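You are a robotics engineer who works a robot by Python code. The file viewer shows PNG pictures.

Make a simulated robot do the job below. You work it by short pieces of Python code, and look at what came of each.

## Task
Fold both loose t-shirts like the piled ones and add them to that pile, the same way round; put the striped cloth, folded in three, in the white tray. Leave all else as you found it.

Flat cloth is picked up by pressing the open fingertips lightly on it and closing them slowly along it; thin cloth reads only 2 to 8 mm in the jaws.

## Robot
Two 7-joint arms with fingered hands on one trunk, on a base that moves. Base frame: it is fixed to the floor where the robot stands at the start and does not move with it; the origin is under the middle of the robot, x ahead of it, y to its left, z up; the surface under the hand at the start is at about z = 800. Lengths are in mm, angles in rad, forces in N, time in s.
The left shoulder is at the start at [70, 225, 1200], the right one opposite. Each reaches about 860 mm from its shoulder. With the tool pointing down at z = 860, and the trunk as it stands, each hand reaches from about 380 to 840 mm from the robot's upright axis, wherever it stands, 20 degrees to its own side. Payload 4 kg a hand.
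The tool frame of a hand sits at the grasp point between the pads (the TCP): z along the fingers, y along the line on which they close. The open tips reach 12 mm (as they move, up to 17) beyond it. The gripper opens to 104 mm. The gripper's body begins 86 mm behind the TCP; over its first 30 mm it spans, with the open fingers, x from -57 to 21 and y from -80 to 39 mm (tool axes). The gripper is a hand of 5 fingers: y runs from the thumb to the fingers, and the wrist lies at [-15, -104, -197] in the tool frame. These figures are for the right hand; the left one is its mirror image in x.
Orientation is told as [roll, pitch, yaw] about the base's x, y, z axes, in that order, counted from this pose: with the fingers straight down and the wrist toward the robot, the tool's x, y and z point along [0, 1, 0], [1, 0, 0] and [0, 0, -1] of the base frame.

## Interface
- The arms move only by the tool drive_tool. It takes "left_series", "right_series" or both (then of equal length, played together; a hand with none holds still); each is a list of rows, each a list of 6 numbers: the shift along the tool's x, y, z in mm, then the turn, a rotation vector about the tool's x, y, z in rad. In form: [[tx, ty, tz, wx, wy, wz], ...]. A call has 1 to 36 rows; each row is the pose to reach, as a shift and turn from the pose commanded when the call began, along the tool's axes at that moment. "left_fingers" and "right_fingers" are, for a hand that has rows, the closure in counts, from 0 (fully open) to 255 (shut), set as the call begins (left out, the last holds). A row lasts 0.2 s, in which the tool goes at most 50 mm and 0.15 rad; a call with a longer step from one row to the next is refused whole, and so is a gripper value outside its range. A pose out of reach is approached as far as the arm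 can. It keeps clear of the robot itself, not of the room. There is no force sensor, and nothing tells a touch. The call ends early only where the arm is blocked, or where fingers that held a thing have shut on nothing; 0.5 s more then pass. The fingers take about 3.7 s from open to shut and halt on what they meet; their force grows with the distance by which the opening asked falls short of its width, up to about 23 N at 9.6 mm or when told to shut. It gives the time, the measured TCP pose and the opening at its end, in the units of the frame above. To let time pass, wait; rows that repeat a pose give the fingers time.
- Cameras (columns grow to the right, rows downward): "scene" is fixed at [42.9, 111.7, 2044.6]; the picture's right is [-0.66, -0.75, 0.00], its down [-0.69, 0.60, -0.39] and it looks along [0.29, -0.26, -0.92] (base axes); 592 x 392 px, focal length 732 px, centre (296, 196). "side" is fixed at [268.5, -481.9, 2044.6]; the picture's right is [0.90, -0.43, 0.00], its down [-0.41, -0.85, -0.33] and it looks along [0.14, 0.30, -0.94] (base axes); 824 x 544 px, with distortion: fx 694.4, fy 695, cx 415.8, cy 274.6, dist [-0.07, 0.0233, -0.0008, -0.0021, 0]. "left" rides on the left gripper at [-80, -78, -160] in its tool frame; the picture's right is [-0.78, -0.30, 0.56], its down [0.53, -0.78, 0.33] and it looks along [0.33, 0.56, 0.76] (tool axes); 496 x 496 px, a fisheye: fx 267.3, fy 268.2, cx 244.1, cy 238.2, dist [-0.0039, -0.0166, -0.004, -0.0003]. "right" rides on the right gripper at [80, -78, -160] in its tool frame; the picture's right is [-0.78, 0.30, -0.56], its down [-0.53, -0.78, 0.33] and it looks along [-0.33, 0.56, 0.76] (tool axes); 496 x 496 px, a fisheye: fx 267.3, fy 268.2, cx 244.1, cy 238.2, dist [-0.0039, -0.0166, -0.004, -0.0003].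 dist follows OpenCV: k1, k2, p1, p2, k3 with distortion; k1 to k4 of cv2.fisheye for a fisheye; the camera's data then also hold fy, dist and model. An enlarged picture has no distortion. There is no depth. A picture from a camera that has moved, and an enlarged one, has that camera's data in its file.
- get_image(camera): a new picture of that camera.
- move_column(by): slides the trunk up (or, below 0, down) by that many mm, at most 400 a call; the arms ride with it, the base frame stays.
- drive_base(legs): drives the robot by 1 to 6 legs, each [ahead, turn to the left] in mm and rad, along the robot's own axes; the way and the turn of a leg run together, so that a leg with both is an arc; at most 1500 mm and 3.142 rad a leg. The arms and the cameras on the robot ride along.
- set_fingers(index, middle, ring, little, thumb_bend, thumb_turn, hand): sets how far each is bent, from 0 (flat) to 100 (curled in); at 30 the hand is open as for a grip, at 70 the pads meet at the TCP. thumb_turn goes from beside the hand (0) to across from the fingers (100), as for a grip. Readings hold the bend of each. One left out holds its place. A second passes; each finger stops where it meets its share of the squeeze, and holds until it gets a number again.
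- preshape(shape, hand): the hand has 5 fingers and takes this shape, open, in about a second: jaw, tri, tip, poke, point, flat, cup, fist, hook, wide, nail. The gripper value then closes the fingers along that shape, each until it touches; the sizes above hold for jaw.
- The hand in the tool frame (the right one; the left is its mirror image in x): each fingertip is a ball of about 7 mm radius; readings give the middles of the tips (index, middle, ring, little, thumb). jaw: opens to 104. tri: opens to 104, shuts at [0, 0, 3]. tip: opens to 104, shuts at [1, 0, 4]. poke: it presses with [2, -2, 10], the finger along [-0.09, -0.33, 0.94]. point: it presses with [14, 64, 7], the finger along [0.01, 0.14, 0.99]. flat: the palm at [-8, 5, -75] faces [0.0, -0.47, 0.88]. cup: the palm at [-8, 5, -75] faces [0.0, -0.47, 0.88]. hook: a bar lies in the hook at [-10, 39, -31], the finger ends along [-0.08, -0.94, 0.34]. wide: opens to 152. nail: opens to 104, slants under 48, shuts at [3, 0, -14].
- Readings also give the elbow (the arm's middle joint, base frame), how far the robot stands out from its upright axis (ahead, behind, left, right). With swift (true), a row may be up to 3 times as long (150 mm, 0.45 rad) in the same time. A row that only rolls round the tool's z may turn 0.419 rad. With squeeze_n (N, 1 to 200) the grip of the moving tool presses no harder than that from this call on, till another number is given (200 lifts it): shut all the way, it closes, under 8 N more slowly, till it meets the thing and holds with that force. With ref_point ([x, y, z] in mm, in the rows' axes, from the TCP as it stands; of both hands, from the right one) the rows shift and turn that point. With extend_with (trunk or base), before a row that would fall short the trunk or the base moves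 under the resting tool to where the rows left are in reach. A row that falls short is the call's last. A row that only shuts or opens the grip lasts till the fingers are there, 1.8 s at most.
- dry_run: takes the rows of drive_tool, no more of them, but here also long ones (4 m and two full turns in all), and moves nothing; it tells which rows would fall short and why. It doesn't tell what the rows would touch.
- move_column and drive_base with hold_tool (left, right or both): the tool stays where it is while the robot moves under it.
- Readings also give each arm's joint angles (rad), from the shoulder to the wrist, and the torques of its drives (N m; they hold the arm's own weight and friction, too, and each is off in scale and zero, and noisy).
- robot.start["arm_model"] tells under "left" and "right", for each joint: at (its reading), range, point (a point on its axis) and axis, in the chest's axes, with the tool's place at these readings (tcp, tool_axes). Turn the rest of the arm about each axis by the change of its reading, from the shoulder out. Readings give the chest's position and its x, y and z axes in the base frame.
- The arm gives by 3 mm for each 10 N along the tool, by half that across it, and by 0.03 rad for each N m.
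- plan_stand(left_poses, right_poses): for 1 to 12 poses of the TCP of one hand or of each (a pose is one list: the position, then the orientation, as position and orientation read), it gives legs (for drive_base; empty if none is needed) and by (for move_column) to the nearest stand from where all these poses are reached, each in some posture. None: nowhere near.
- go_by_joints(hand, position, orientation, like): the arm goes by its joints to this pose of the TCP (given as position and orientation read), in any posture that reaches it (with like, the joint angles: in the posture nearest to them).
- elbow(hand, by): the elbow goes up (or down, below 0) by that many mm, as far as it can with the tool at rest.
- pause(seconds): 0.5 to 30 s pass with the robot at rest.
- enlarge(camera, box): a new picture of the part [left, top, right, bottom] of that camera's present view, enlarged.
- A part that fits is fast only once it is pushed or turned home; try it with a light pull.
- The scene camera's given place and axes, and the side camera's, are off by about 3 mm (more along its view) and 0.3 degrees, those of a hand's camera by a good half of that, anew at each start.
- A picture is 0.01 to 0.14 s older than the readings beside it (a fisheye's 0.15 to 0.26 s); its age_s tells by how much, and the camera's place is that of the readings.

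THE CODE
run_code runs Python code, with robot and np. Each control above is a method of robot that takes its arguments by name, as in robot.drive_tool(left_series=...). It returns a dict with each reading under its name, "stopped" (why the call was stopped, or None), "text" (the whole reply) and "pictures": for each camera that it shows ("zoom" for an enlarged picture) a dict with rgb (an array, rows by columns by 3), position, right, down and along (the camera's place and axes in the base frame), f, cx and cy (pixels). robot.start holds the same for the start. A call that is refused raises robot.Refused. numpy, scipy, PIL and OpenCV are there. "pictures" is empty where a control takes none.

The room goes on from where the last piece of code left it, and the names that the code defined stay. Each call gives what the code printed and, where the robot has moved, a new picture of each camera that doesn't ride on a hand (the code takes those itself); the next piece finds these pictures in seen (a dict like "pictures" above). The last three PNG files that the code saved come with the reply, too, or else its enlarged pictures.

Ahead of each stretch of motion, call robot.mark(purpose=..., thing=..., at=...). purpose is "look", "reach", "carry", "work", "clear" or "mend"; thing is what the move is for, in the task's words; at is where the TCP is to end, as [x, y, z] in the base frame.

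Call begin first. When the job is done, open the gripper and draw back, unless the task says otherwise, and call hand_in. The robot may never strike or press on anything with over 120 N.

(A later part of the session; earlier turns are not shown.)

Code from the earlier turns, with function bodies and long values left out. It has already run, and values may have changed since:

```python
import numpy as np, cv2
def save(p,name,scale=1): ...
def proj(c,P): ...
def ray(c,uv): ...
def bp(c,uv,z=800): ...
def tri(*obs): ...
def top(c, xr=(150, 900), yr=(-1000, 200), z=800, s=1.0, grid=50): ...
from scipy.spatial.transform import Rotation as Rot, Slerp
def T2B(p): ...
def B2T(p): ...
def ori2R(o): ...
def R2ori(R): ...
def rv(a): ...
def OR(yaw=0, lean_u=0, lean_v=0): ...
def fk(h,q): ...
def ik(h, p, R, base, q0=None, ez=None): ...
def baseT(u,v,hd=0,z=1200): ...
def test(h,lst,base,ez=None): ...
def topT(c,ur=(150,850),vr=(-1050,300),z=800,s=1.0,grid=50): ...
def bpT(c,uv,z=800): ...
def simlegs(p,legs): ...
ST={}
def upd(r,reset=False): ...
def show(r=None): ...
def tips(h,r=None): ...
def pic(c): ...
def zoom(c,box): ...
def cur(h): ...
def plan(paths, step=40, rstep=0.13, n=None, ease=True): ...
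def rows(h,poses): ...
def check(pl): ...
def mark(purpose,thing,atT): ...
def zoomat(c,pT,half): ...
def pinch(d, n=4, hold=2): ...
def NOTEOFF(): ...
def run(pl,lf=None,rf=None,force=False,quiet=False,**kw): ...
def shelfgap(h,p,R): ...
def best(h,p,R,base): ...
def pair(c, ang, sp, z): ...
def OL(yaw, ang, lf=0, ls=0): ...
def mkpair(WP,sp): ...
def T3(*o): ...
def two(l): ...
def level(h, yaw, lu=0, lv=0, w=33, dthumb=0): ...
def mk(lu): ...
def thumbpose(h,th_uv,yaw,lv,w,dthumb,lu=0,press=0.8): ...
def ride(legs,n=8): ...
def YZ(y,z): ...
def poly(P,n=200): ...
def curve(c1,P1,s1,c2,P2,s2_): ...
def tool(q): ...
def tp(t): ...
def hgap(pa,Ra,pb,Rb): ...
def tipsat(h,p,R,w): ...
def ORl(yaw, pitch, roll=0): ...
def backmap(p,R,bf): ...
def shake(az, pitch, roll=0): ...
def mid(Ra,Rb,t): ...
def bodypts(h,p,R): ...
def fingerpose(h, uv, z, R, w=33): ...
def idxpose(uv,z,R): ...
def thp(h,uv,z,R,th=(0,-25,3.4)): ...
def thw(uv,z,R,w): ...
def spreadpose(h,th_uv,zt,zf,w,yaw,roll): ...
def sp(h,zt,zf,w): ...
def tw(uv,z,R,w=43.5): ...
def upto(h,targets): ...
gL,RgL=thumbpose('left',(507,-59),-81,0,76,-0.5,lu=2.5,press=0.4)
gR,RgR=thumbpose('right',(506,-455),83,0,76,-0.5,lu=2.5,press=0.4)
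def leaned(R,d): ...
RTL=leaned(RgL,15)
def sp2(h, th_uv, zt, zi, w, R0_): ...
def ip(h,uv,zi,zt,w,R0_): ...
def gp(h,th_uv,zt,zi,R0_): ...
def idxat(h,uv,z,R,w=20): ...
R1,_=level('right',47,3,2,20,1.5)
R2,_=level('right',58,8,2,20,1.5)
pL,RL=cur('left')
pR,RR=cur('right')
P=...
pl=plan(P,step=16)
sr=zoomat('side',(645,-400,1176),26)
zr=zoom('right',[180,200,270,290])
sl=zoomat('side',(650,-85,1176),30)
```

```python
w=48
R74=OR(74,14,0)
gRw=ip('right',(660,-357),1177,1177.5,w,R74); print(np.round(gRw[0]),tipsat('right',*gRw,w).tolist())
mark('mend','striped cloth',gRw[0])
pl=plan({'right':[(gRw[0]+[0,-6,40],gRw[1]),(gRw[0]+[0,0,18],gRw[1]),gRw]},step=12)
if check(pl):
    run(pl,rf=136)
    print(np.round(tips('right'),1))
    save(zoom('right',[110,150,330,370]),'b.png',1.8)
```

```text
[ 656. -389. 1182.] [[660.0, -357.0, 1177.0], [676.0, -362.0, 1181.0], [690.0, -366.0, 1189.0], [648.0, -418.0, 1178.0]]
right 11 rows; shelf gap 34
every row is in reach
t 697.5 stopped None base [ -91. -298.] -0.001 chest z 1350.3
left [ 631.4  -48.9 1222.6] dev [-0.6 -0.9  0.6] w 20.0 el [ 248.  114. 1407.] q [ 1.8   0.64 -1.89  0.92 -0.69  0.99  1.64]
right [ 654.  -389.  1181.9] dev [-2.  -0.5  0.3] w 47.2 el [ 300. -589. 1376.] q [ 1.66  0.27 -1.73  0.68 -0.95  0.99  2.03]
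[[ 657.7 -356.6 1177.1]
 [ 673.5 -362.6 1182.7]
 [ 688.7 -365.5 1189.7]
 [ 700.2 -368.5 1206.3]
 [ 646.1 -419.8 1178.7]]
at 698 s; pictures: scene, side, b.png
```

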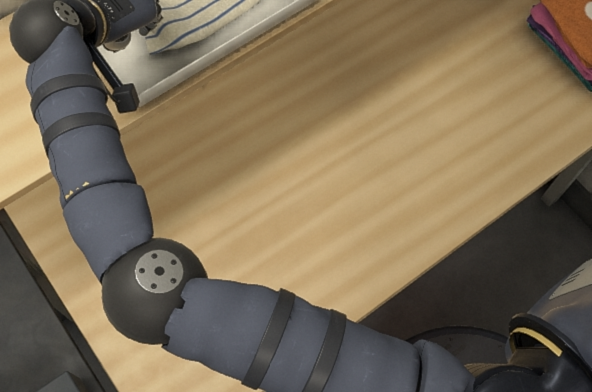

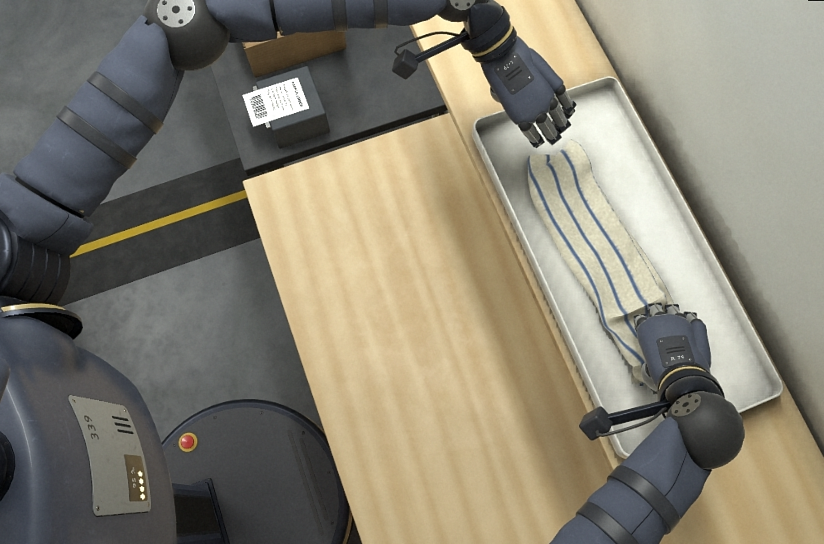

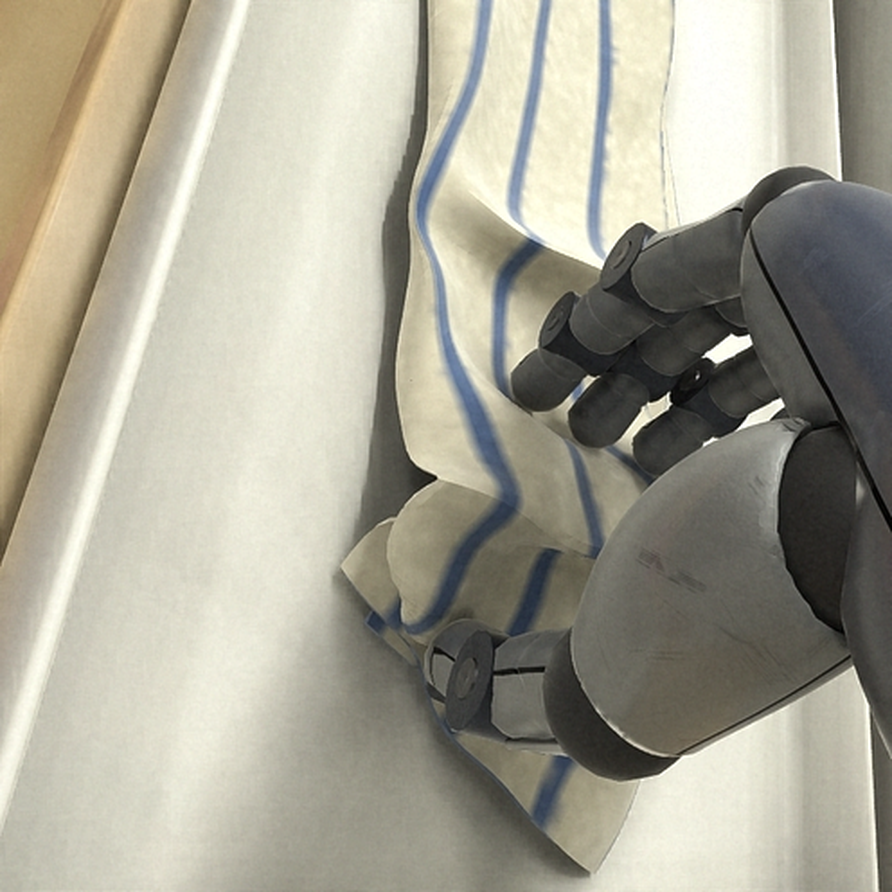

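```python
pinch({'right':(-3,-10,0.5)},n=7,hold=3)
pR,RR=cur('right'); print(np.round(pR))
R86=OR(87,15,0)
run(plan({'right':[(pR+[0,-2,14],RR),(pR+[-4,-20,22],mid(RR,R86,.6)),(pR+[-7,-36,22],R86)]},step=8))
print(np.round(tips('right')[[0,1,4]],1))
zr=zoom('right',[110,150,350,390]); save(zr,'b.png',1.8)
zt=zoomat('side',(680,-243,1190),205); save(topT(zt,(530,830),(-530,40),1172,2,20),'t.png',1)
```

```text
t 700.0 stopped None base [ -91. -298.] -0.001 chest z 1350.3
left [ 631.1  -48.3 1222.7] dev [-0.9 -0.3  0.7] w 20.0 el [ 248.  114. 1407.] q [ 1.8   0.64 -1.89  0.92 -0.69  0.99  1.64]
right [ 650.6 -398.5 1184. ] dev [-2.4  0.   1.9] w 2.6 el [ 298. -600. 1378.] q [ 1.67  0.31 -1.73  0.72 -0.95  0.98  2.03]
[ 653. -399. 1182.]
t 702.0 stopped None base [ -91. -298.] -0.001 chest z 1350.3
left [ 631.4  -49.1 1222.7] dev [-0.6 -1.1  0.7] w 20.0 el [ 248.  114. 1407.] q [ 1.8   0.64 -1.89  0.92 -0.69  0.99  1.64]
right [ 644.3 -435.6 1204.9] dev [-1.6 -1.   0.8] w 0.0 el [ 298. -597. 1379.] q [ 1.67  0.3  -1.65  0.55 -0.89  1.23  1.69]
[[ 638.3 -428.4 1198.4]
 [ 654.5 -432.2 1202.7]
 [ 641.4 -446.1 1201.3]]
at 703 s; pictures: scene, side, b.png, t.png
```

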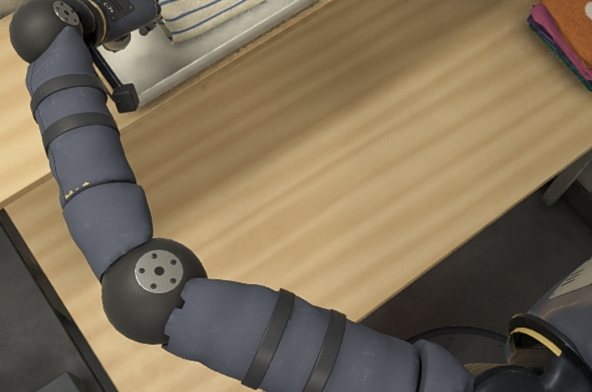

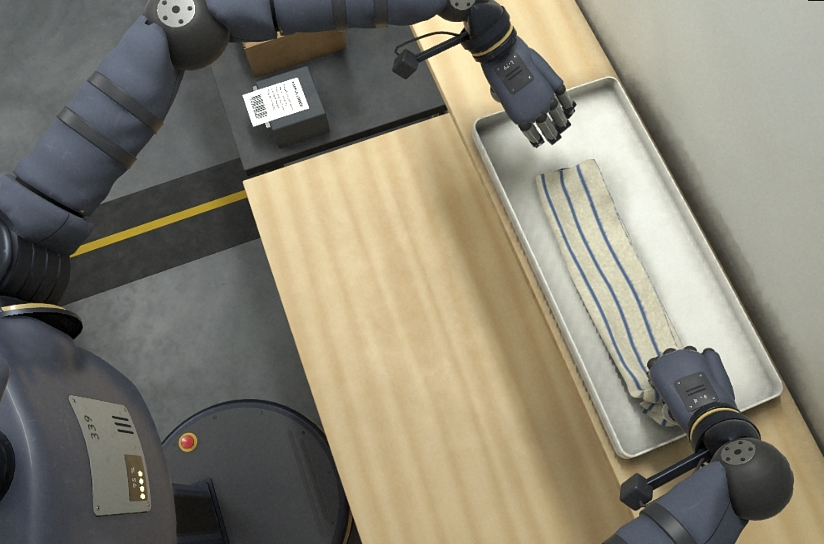

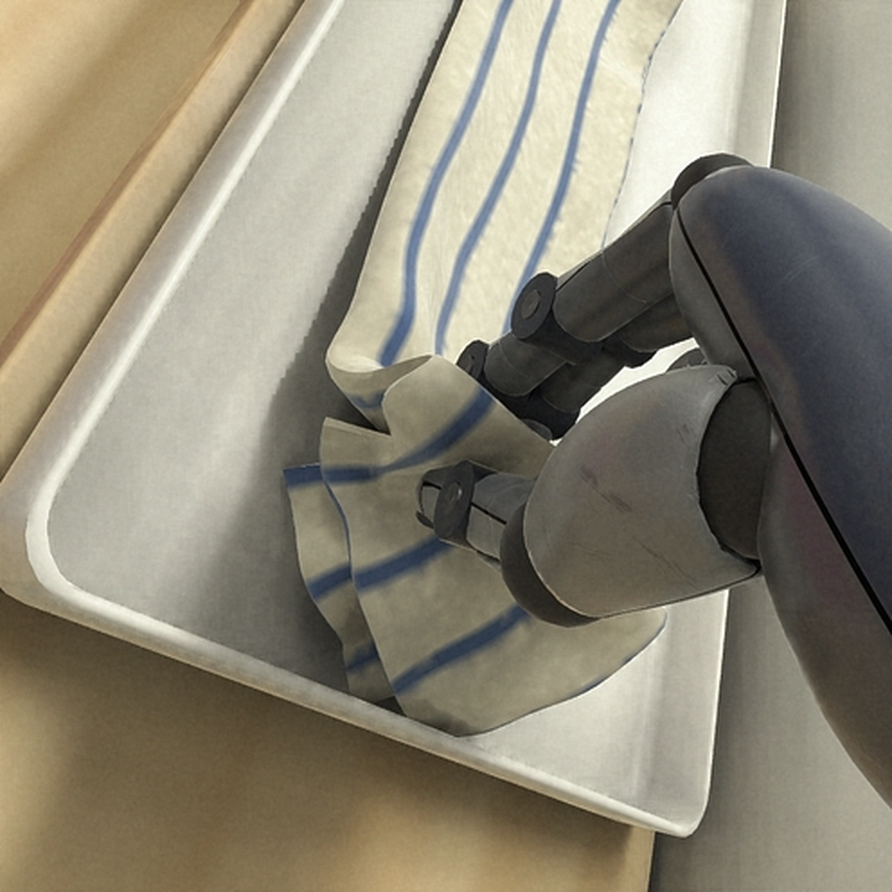

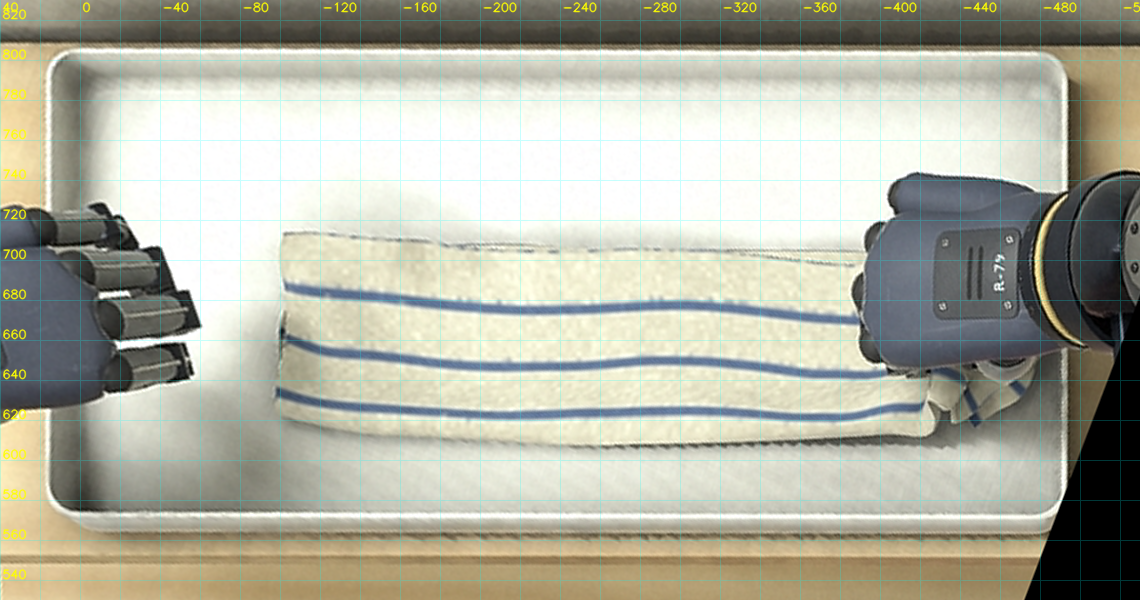

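```python
sr=zoomat('side',(650,-445,1176),30); save(sr,'a.png',1.2)
for n,q in(('near corner',(322,418)),('flap1 corner',(283,468)),('f1 s60',(310,595)),('s60 end',(355,580)),('s30 end',(395,690)),('corner',(460,735)),('far pt',(665,620))):
    print('R',n,[np.round(bpT(zr,np.array(q)/1.8,z),0)[:2].tolist() for z in(1168,1178,1188)])
zl=zoom('left',[200,110,350,260]); save(zl,'b.png',1.8)
```

```text
R near corner [[617.0, -434.0], [611.0, -439.0], [606.0, -443.0]]
R flap1 corner [[613.0, -450.0], [607.0, -454.0], [602.0, -457.0]]
R f1 s60 [[633.0, -473.0], [626.0, -475.0], [620.0, -477.0]]
R s60 end [[644.0, -465.0], [637.0, -468.0], [629.0, -470.0]]
R s30 end [[667.0, -484.0], [658.0, -485.0], [650.0, -487.0]]
R corner [[694.0, -488.0], [683.0, -489.0], [673.0, -490.0]]
R far pt [[782.0, -426.0], [767.0, -431.0], [751.0, -436.0]]
at 706 s; pictures: a.png, b.png
```

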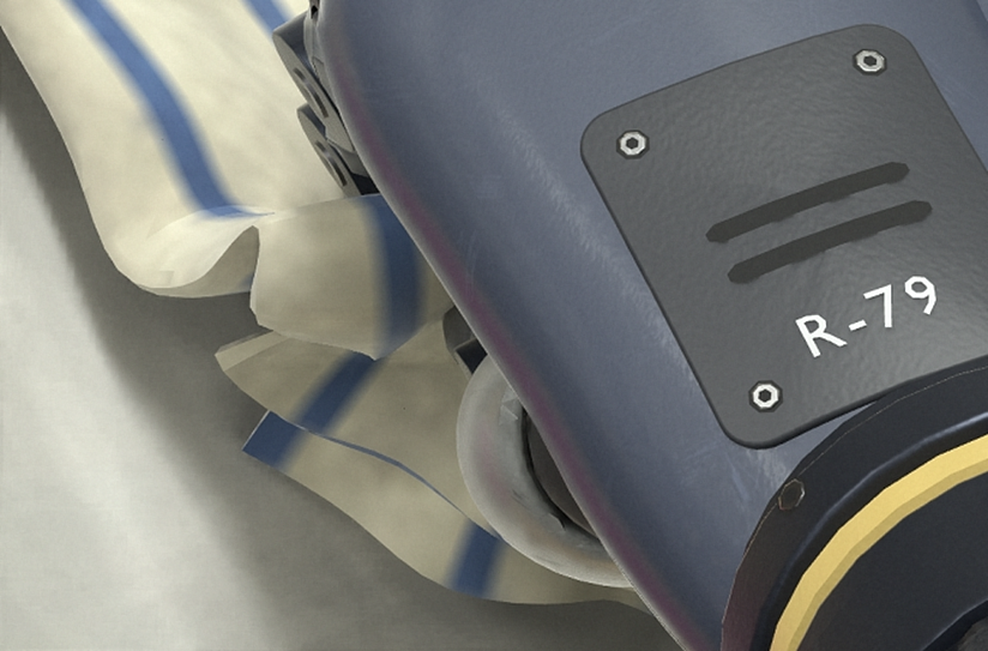

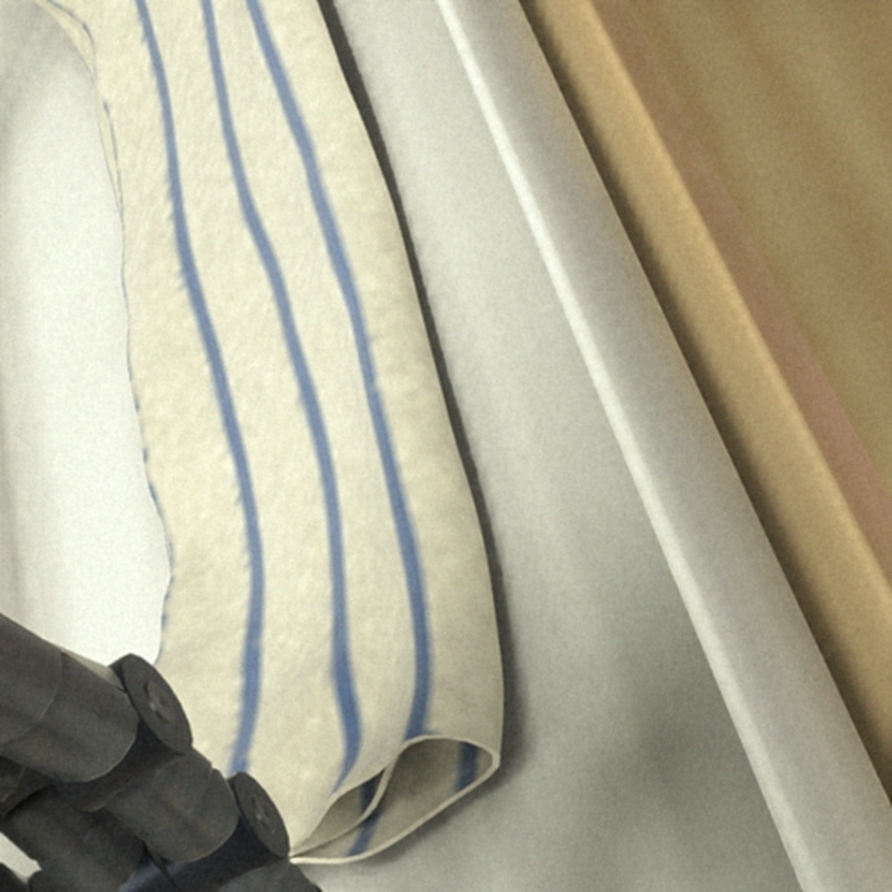

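```python
pR,RR=cur('right')
q=np.array([645,-427,1180.5])
run(plan({'right':[(pR+[0,2,-10],RR),(q,RR)]},step=6),quiet=True)
t0=tips('right')[4]; print(np.round(tips('right')[[0,1,4]],1)); show()
ws=[4,9,14.5,20,25.5,31,36,36]
pl={'right':[sp2('right',(645,-438-0.12*w),1174.0,1175.5+w*0.22,w,RR) for w in ws]}
print([np.round(p).tolist() for p,R in pl['right']])
if check(pl):
    run(pl,rf=165)
    print(np.round(tips('right')[[0,1,4]],1))
    zr=zoom('right',[120,160,340,380]); save(zr,'b.png',1.8)
    zl=zoom('left',[200,130,350,280]); save(zl,'a.png',1.8)
    cl_=zoomat('scene',(660,-105,1175),30); save(cl_,'c.png',1.6)
```

```text
[[ 636.  -421.1 1178.4]
 [ 652.1 -425.  1182.7]
 [ 638.9 -438.9 1181.2]]
t 710.9 stopped None base [ -91. -298.] -0.001 chest z 1350.4
left [ 630.4  -48.9 1223.3] dev [-1.6 -0.9  1.3] w 20.0 el [ 248.  114. 1407.] q [ 1.8   0.64 -1.89  0.92 -0.69  0.99  1.64]
right [ 641.9 -428.4 1184.9] dev [-3.1 -1.4  4.4] w 0.0 el [ 298. -601. 1370.] q [ 1.64  0.31 -1.65  0.6  -0.9   1.18  1.7 ]
[[644.0, -430.0, 1179.0], [644.0, -428.0, 1180.0], [644.0, -426.0, 1181.0], [644.0, -424.0, 1181.0], [644.0, -422.0, 1182.0], [644.0, -420.0, 1182.0], [644.0, -418.0, 1183.0], [644.0, -418.0, 1183.0]]
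right 8 rows; shelf gap 38
every row is in reach
Traceback (most recent call last):
  File "code311", line 10, in <module>
    run(pl,rf=165)
    ~~~^^^^^^^^^^^
  File "code24", line 14, in run
    r=robot.drive_tool(**args,**kw); upd(r)
Refused: row 1 steps farther than a row can; nothing moved
at 711 s; pictures: scene, side
```

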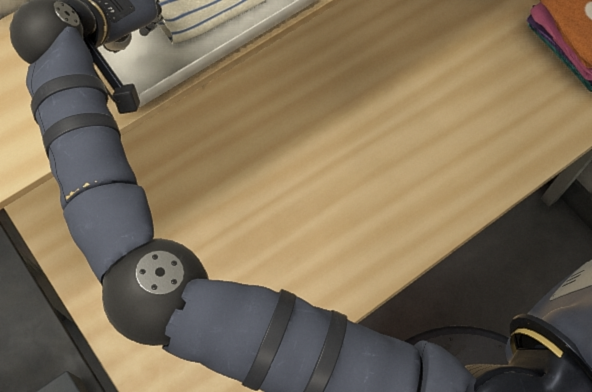

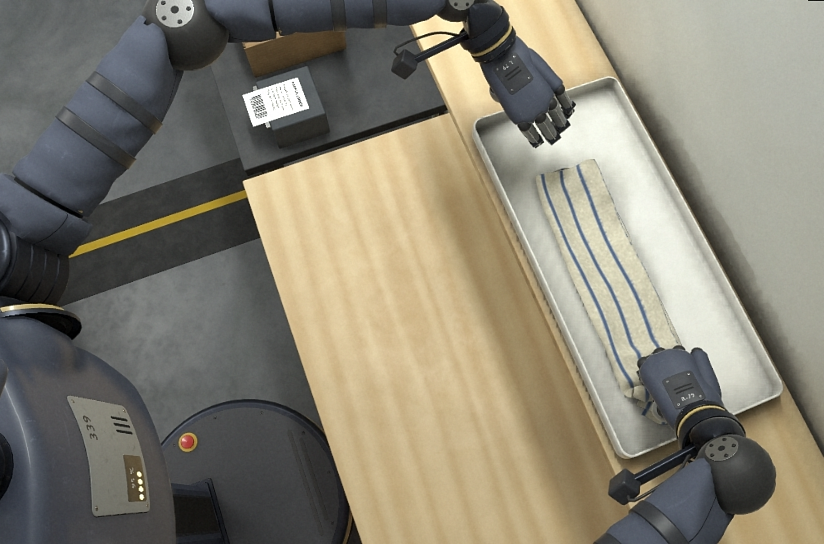

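```python
zr=zoom('right',[150,190,330,370]); save(zr,'b.png',1.8)
sr=zoomat('side',(650,-440,1176),30); save(sr,'a.png',1.2)
```

```text
at 711 s; pictures: b.png, a.png
```

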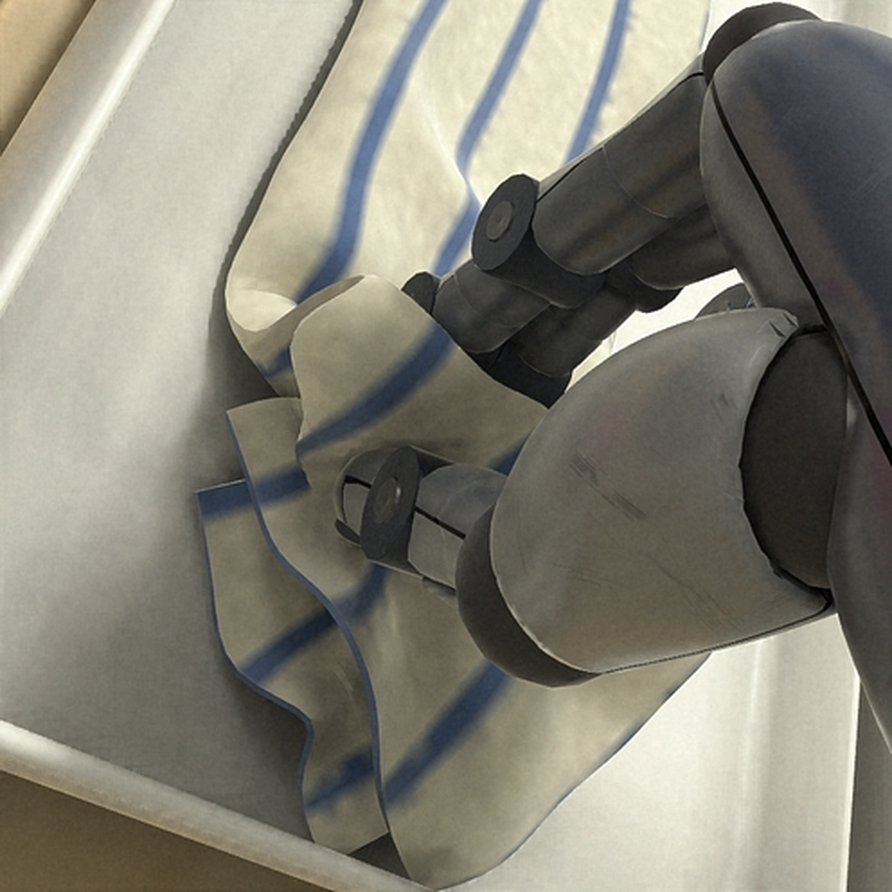

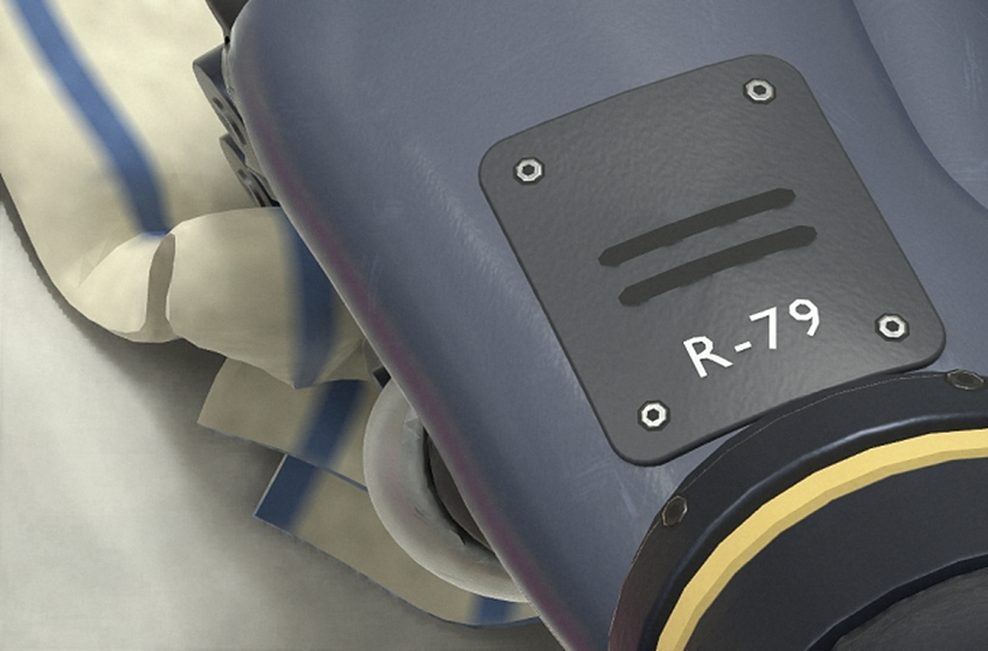

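```python
ws=[4,9,14.5,20,25.5,31,36,36]
dz=[-1.0,0.5,2.5,4.5,6.5,8,9,9]
pl={'right':[sp2('right',(643,-436.5-0.15*w),1175.5-0.05*w,1175.5-0.05*w+d,w,RR) for w,d in zip(ws,dz)]}
Rs_=[RR]+[R for p,R in pl['right']]; print([round(Rot.from_matrix(b@a.T).magnitude(),3) for a,b in zip(Rs_[:-1],Rs_[1:])])
if check(pl):
    run(pl,rf=165)
    print(np.round(tips('right')[[0,1,4]],1))
    zr=zoom('right',[120,160,340,380]); save(zr,'b.png',1.8)
    zl=zoom('left',[200,150,330,280]); save(zl,'a.png',1.8)
    cl_=zoomat('scene',(660,-105,1175),30); save(cl_,'c.png',1.6)
```

```text
[0.07, 0.049, 0.045, 0.033, 0.023, 0.007, 0.003, 0.0]
right 8 rows; shelf gap 33
every row is in reach
t 713.0 stopped None base [ -91. -298.] -0.001 chest z 1350.3
left [ 631.3  -48.7 1222.8] dev [-0.7 -0.7  0.8] w 20.0 el [ 248.  114. 1407.] q [ 1.8   0.64 -1.89  0.92 -0.69  0.99  1.64]
right [ 639.8 -418.7 1183.4] dev [-2.1 -0.7  0.9] w 28.3 el [ 296. -612. 1346.] q [ 1.56  0.34 -1.52  0.56 -0.77  1.2   1.56]
[[ 635.2 -399.1 1183.2]
 [ 651.1 -399.8 1187.8]
 [ 639.6 -434.4 1177.1]]
at 713 s; pictures: scene, side, b.png, a.png, c.png
```

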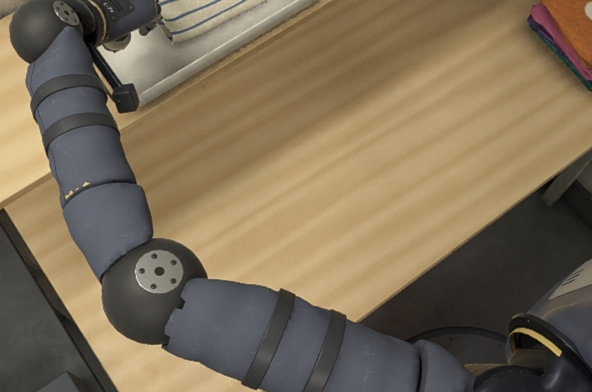

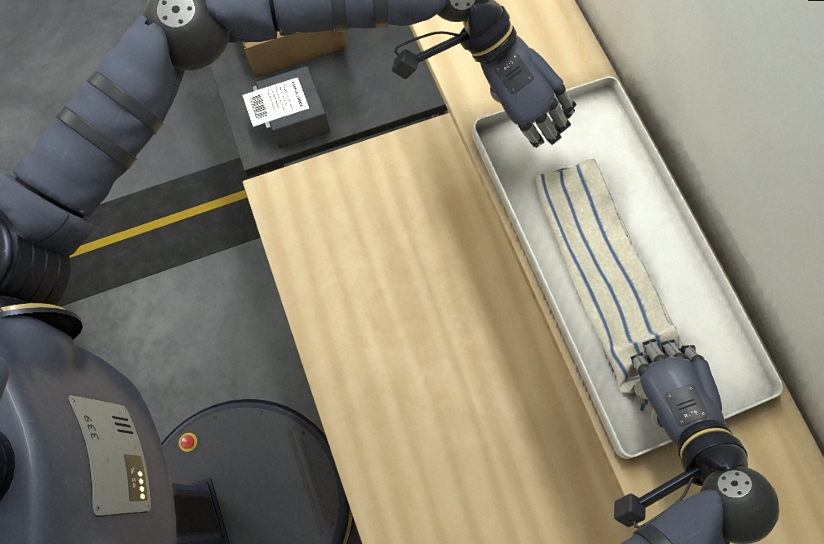

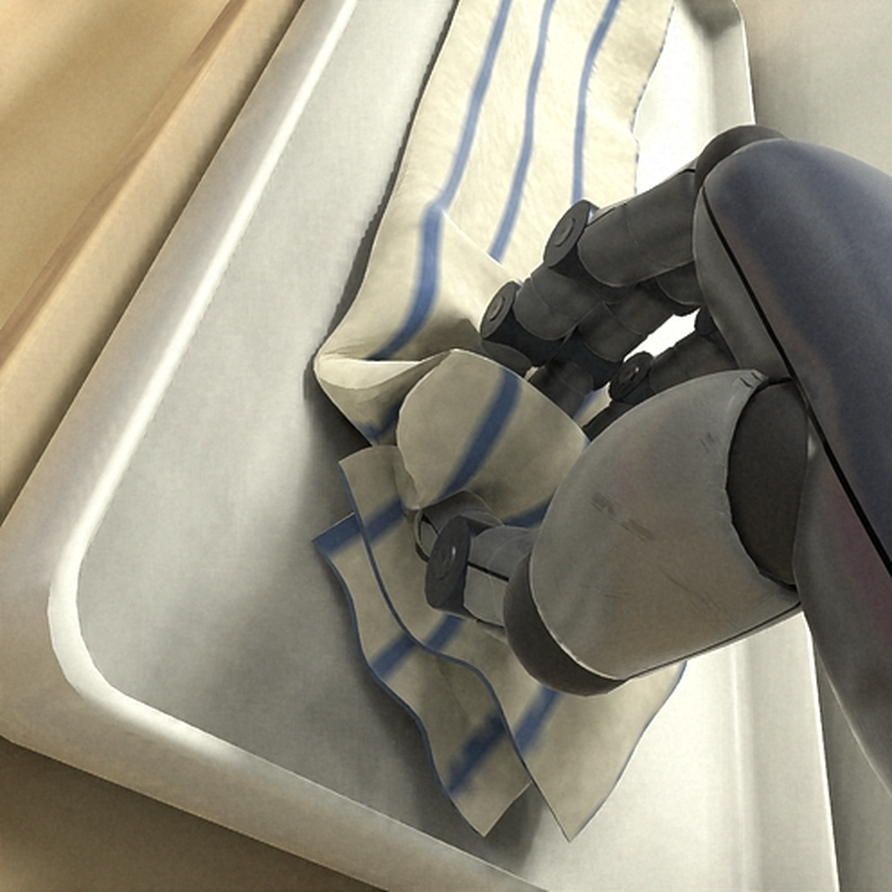

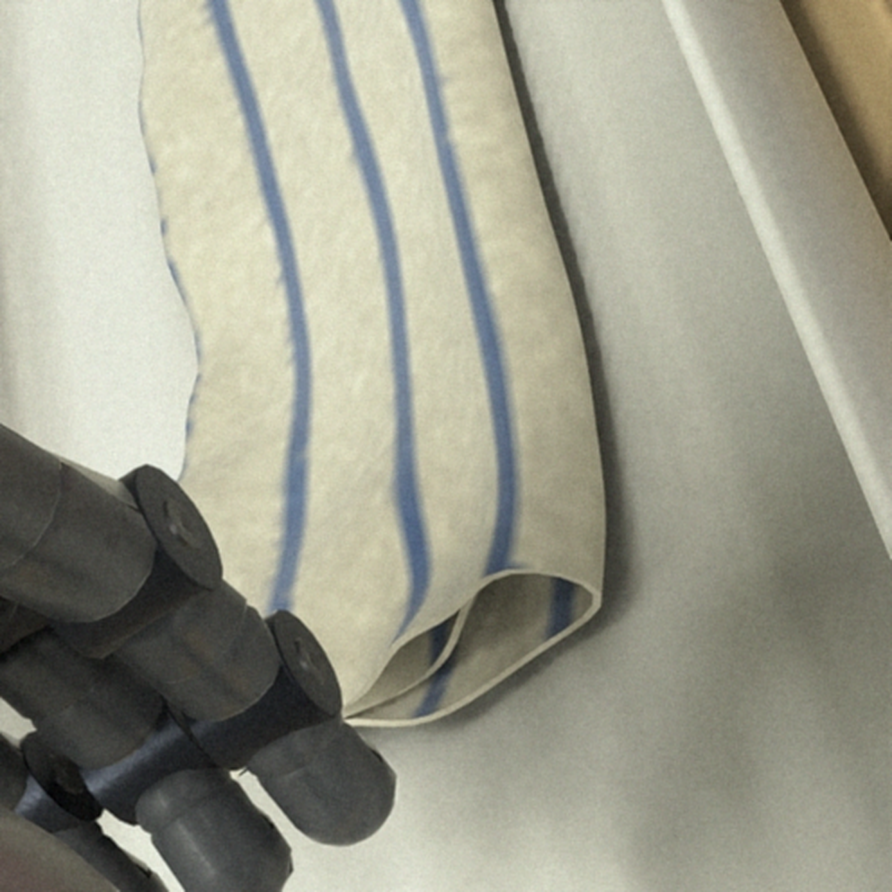

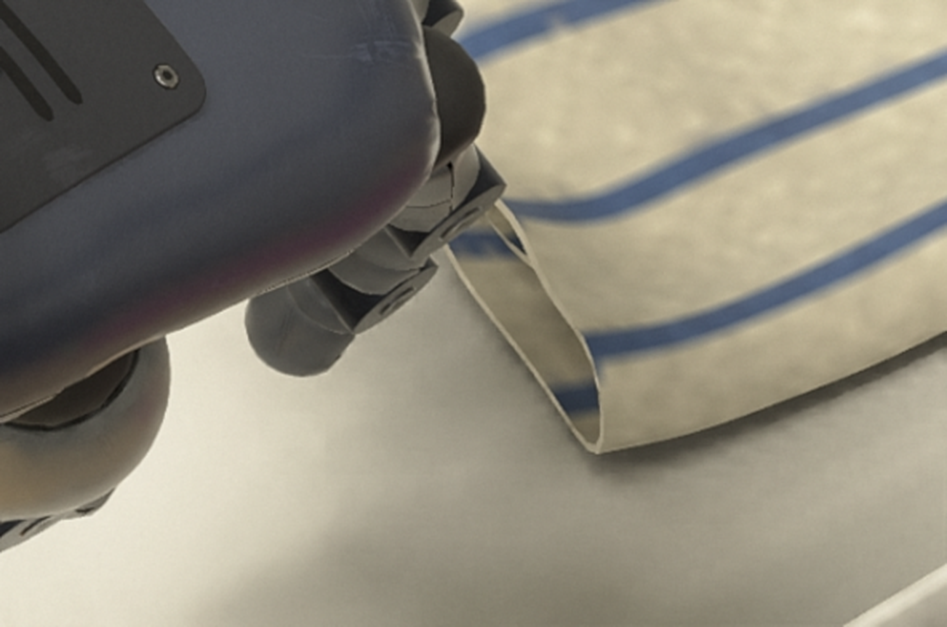

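```python
for n,a,b in(('corner',(600,600),(597,450)),('s90 top',(500,575),(588,345)),('bottom stripe1',(560,633),(556,402)),('bottom stripe2',(420,722),(448,245)),('s60 top',(398,640),(505,208)),('f1 edge',(468,605),(530,262))):
    print(n,T3((zl,a,1.8),(cl_,b,1.6)),[np.round(bpT(zl,np.array(a)/1.8,z),0)[:2].tolist() for z in(1168,1174,1180)])
sl=zoomat('side',(655,-105,1176),26); save(sl,'a.png',1.2)
```

```text
corner (array([ 631.7, -104. , 1163.8]), [0.3, 0.3]) [[628.0, -101.0], [623.0, -97.0], [618.0, -93.0]]
s90 top (array([ 637.6, -109.1, 1177. ]), [0.7, 0.7]) [[645.0, -116.0], [640.0, -111.0], [634.0, -107.0]]
bottom stripe1 (array([ 641.6, -103.9, 1163.6]), [0.6, 0.6]) [[637.0, -101.0], [631.0, -97.0], [626.0, -92.0]]
bottom stripe2 (array([ 671.1, -104.5, 1167.3]), [0.4, 0.4]) [[671.0, -104.0], [664.0, -100.0], [657.0, -95.0]]
s60 top (array([ 663.4, -112.5, 1176.5]), [1.2, 1.2]) [[672.0, -120.0], [665.0, -115.0], [658.0, -110.0]]
f1 edge (array([ 654. , -112.2, 1172.2]), [3.7, 3.7]) [[654.0, -116.0], [648.0, -111.0], [642.0, -106.0]]
at 713 s; pictures: a.png
```

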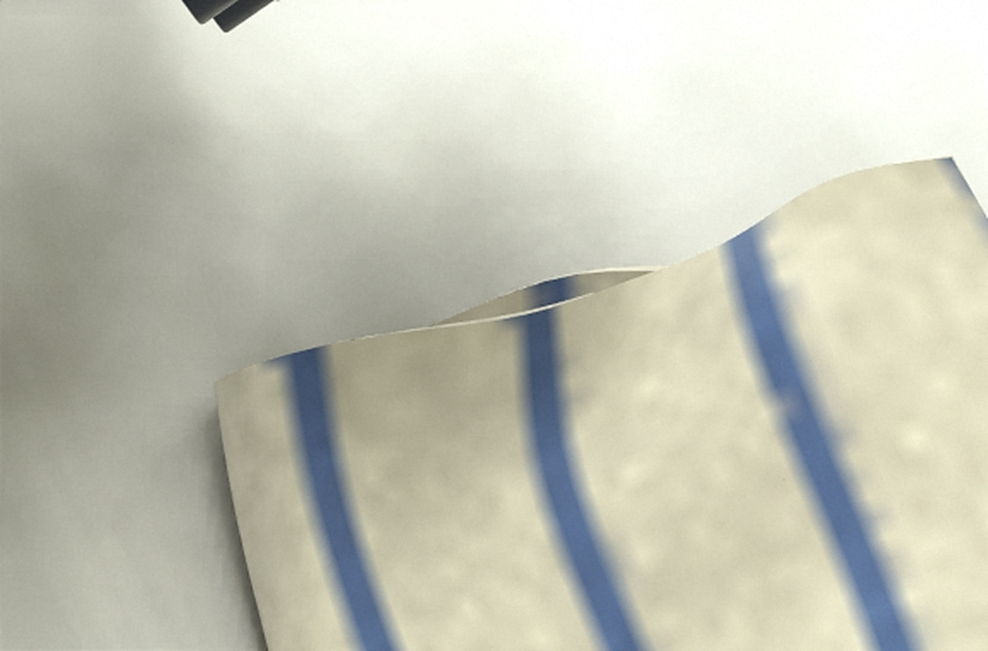

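```python
for n,q in(('near corner',(340,460)),('s90 end',(367,535)),('s60 end',(432,650)),('s30 end',(520,755)),('corner',(570,840)),('f1 corner',(485,835)),('f1 near',(313,541))):
    print('R',n,[np.round(bpT(zr,np.array(q)/1.8,z),0)[:2].tolist() for z in(1168,1174,1180)])
w=30
aL=ip('left',(644,-133),1184,1175,w,RTL); print(tipsat('left',*aL,w).tolist())
mark('mend','striped cloth',aL[0])
pl=plan({'left':[(aL[0]+[0,14,22],aL[1]),(aL[0]+[0,5,7],aL[1]),aL]},step=12)
if check(pl):
    run(pl,lf=181)
    print(np.round(tips('left')[[0,1,4]],1))
    save(zoom('left',[190,200,330,340]),'a.png',1.6)
```

```text
R near corner [[611.0, -429.0], [606.0, -433.0], [602.0, -438.0]]
R s90 end [[622.0, -439.0], [617.0, -443.0], [612.0, -448.0]]
R s60 end [[645.0, -452.0], [639.0, -456.0], [633.0, -459.0]]
R s30 end [[676.0, -462.0], [669.0, -465.0], [662.0, -468.0]]
R corner [[696.0, -472.0], [688.0, -475.0], [680.0, -477.0]]
R f1 corner [[669.0, -479.0], [661.0, -481.0], [654.0, -483.0]]
R f1 near [[610.0, -447.0], [606.0, -451.0], [601.0, -454.0]]
[[644.0, -133.0, 1184.0], [660.0, -130.0, 1189.0], [674.0, -127.0, 1198.0], [646.0, -89.0, 1175.0]]
left 9 rows; shelf gap 42
every row is in reach
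t 715.4 stopped None base [ -91. -298.] -0.001 chest z 1350.3
left [ 646.4 -109.7 1184.2] dev [-0.1 -0.   0.4] w 29.9 el [ 278.   70. 1361.] q [ 1.62  0.49 -1.75  0.68 -0.53  1.08  1.49]
right [ 640.1 -418.7 1183.5] dev [-1.8 -0.7  1. ] w 24.6 el [ 296. -612. 1346.] q [ 1.56  0.34 -1.52  0.56 -0.77  1.2   1.56]
[[ 643.8 -133.2 1184.6]
 [ 660.  -129.1 1190.2]
 [ 644.9  -87.5 1175.9]]
at 715 s; pictures: scene, side, a.png
```

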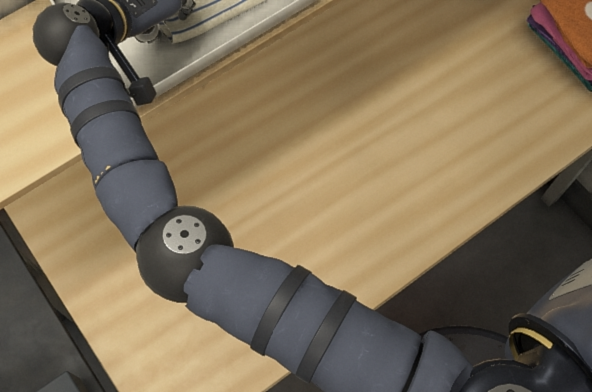

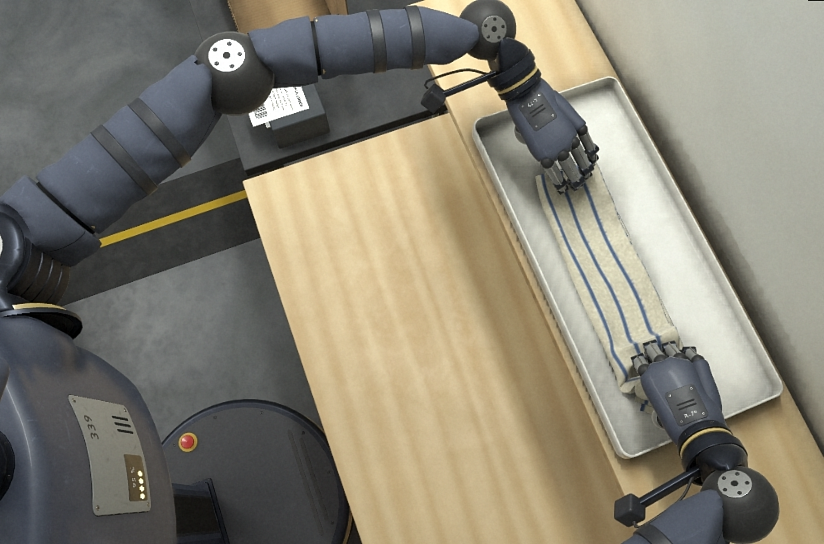

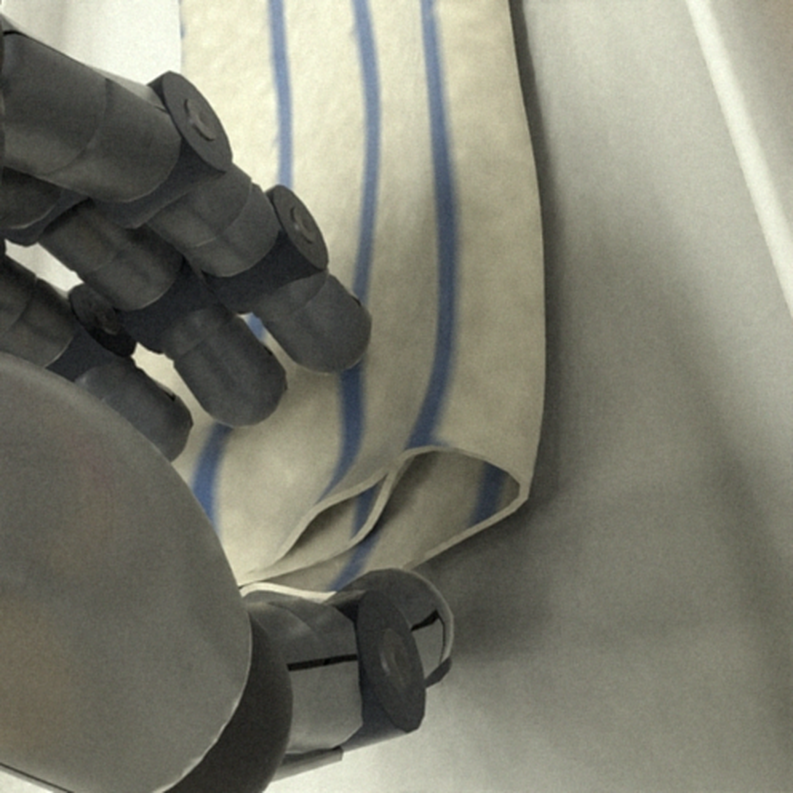

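```python
pR,RR=cur('right')
Lw=[ip('left',(643,-133),1183.5,1174.3,w,RTL) for w in(25,20,15,12,12,12)]
Rw=[(pR+np.array(d),RR) for d in[(0,0,4),(1,-2,7),(3,-5,7),(3,-6,3),(3,-6,-0.5),(3,-6,-1.5)]]
run({'left':Lw,'right':Rw},lf=222)
print(np.round(tips('left')[[0,1,4]],1),np.round(tips('right')[[0,1,4]],1))
a=np.hstack([zoom('left',[190,200,330,340])['rgb'],zoom('right',[150,190,330,370])['rgb']]); save(a,'b.png',1.5)
```

```text
t 717.1 stopped None base [ -91. -298.] -0.001 chest z 1350.4
left [ 646.3 -118.4 1184. ] dev [-0.8 -0.   1.1] w 11.4 el [ 283.   58. 1332.] q [ 1.51  0.45 -1.61  0.51 -0.39  1.21  1.32]
right [ 642.7 -424.5 1182.9] dev [-2.2 -0.5  1.9] w 25.4 el [ 297. -606. 1346.] q [ 1.55  0.33 -1.52  0.51 -0.77  1.23  1.53]
[[ 642.4 -131.8 1184.4]
 [ 658.5 -129.7 1189.6]
 [ 646.7 -110.6 1178.1]] [[ 637.5 -404.9 1181.7]
 [ 654.2 -406.9 1186.2]
 [ 643.2 -443.4 1177.1]]
at 717 s; pictures: scene, side, b.png
```

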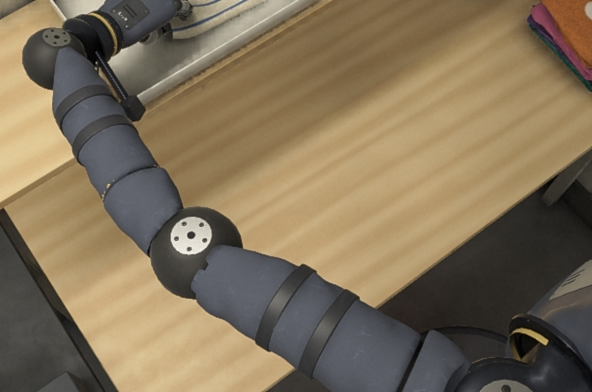

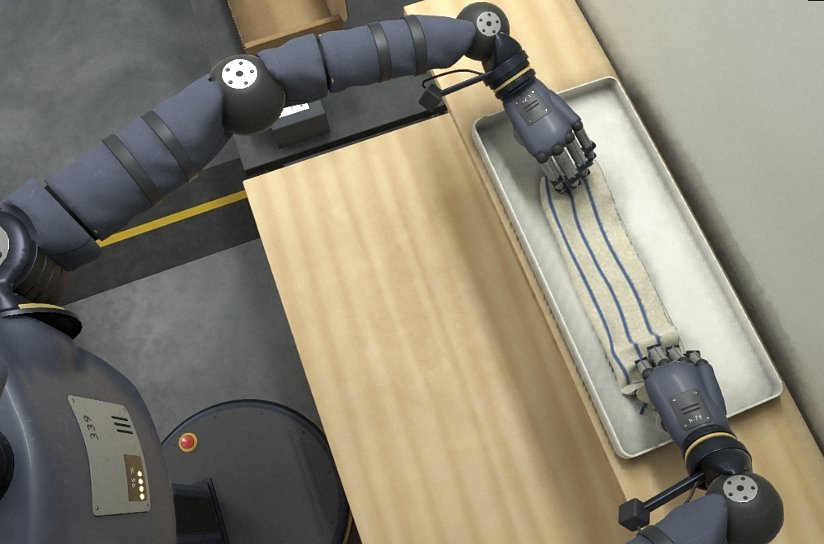

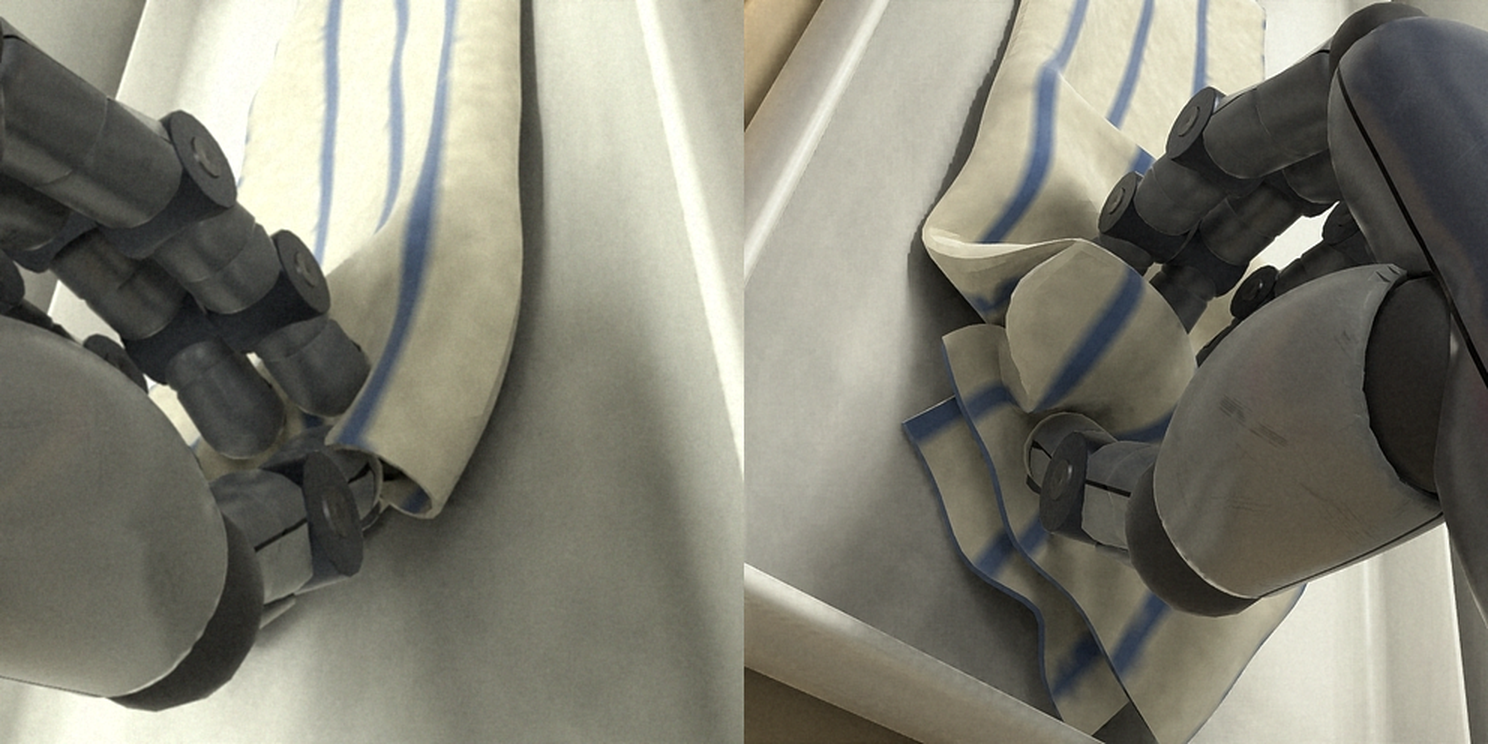

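```python
pL,RL=cur('left'); pR,RR=cur('right')
pl={'left':[(pL+np.array(d),RL) for d in[(0,-3,0),(0,-6,0),(0,-7,0.5),(0,-7,1),(0,-7,1),(0,-7,1)]],'right':[(pR+[0,0,-1],RR)]*6}
run(pl,lf=255,quiet=True); print(ST['left_grip_width'],np.round(tips('left')[[0,1,4]],1))
a=zoom('left',[190,200,330,340])['rgb']
pL,RL=cur('left')
run(plan({'left':[(pL+[-1,4,8],RL),(pL+[-3,30,16],leaned(RL,2))]},step=6))
print(np.round(tips('left')[[0,1,4]],1))
a=np.hstack([a,zoom('left',[190,180,350,340])['rgb'],zoom('right',[130,170,350,390])['rgb']]); save(a,'b.png',1.1)
zt=zoomat('side',(680,-243,1190),205); save(topT(zt,(530,830),(-530,40),1172,2,20),'t.png',1)
```

```text
0.0 [[ 642.6 -133.6 1181.5]
 [ 657.4 -124.3 1185.4]
 [ 649.4 -123.3 1182.2]]
t 721.2 stopped None base [ -91. -298.] -0.001 chest z 1350.3
left [ 643.3  -95.9 1200.9] dev [-0.9 -0.5  1. ] w 0.0 el [ 276.   76. 1339.] q [ 1.53  0.52 -1.59  0.56 -0.4   1.22  1.31]
right [ 642.5 -424.4 1182.6] dev [-2.5 -0.4  2.6] w 25.4 el [ 296. -608. 1346.] q [ 1.55  0.33 -1.52  0.52 -0.77  1.23  1.53]
[[ 639.5 -101.3 1197. ]
 [ 654.3  -94.7 1201.5]
 [ 645.4  -94.1 1199. ]]
at 721 s; pictures: scene, side, b.png, t.png
```

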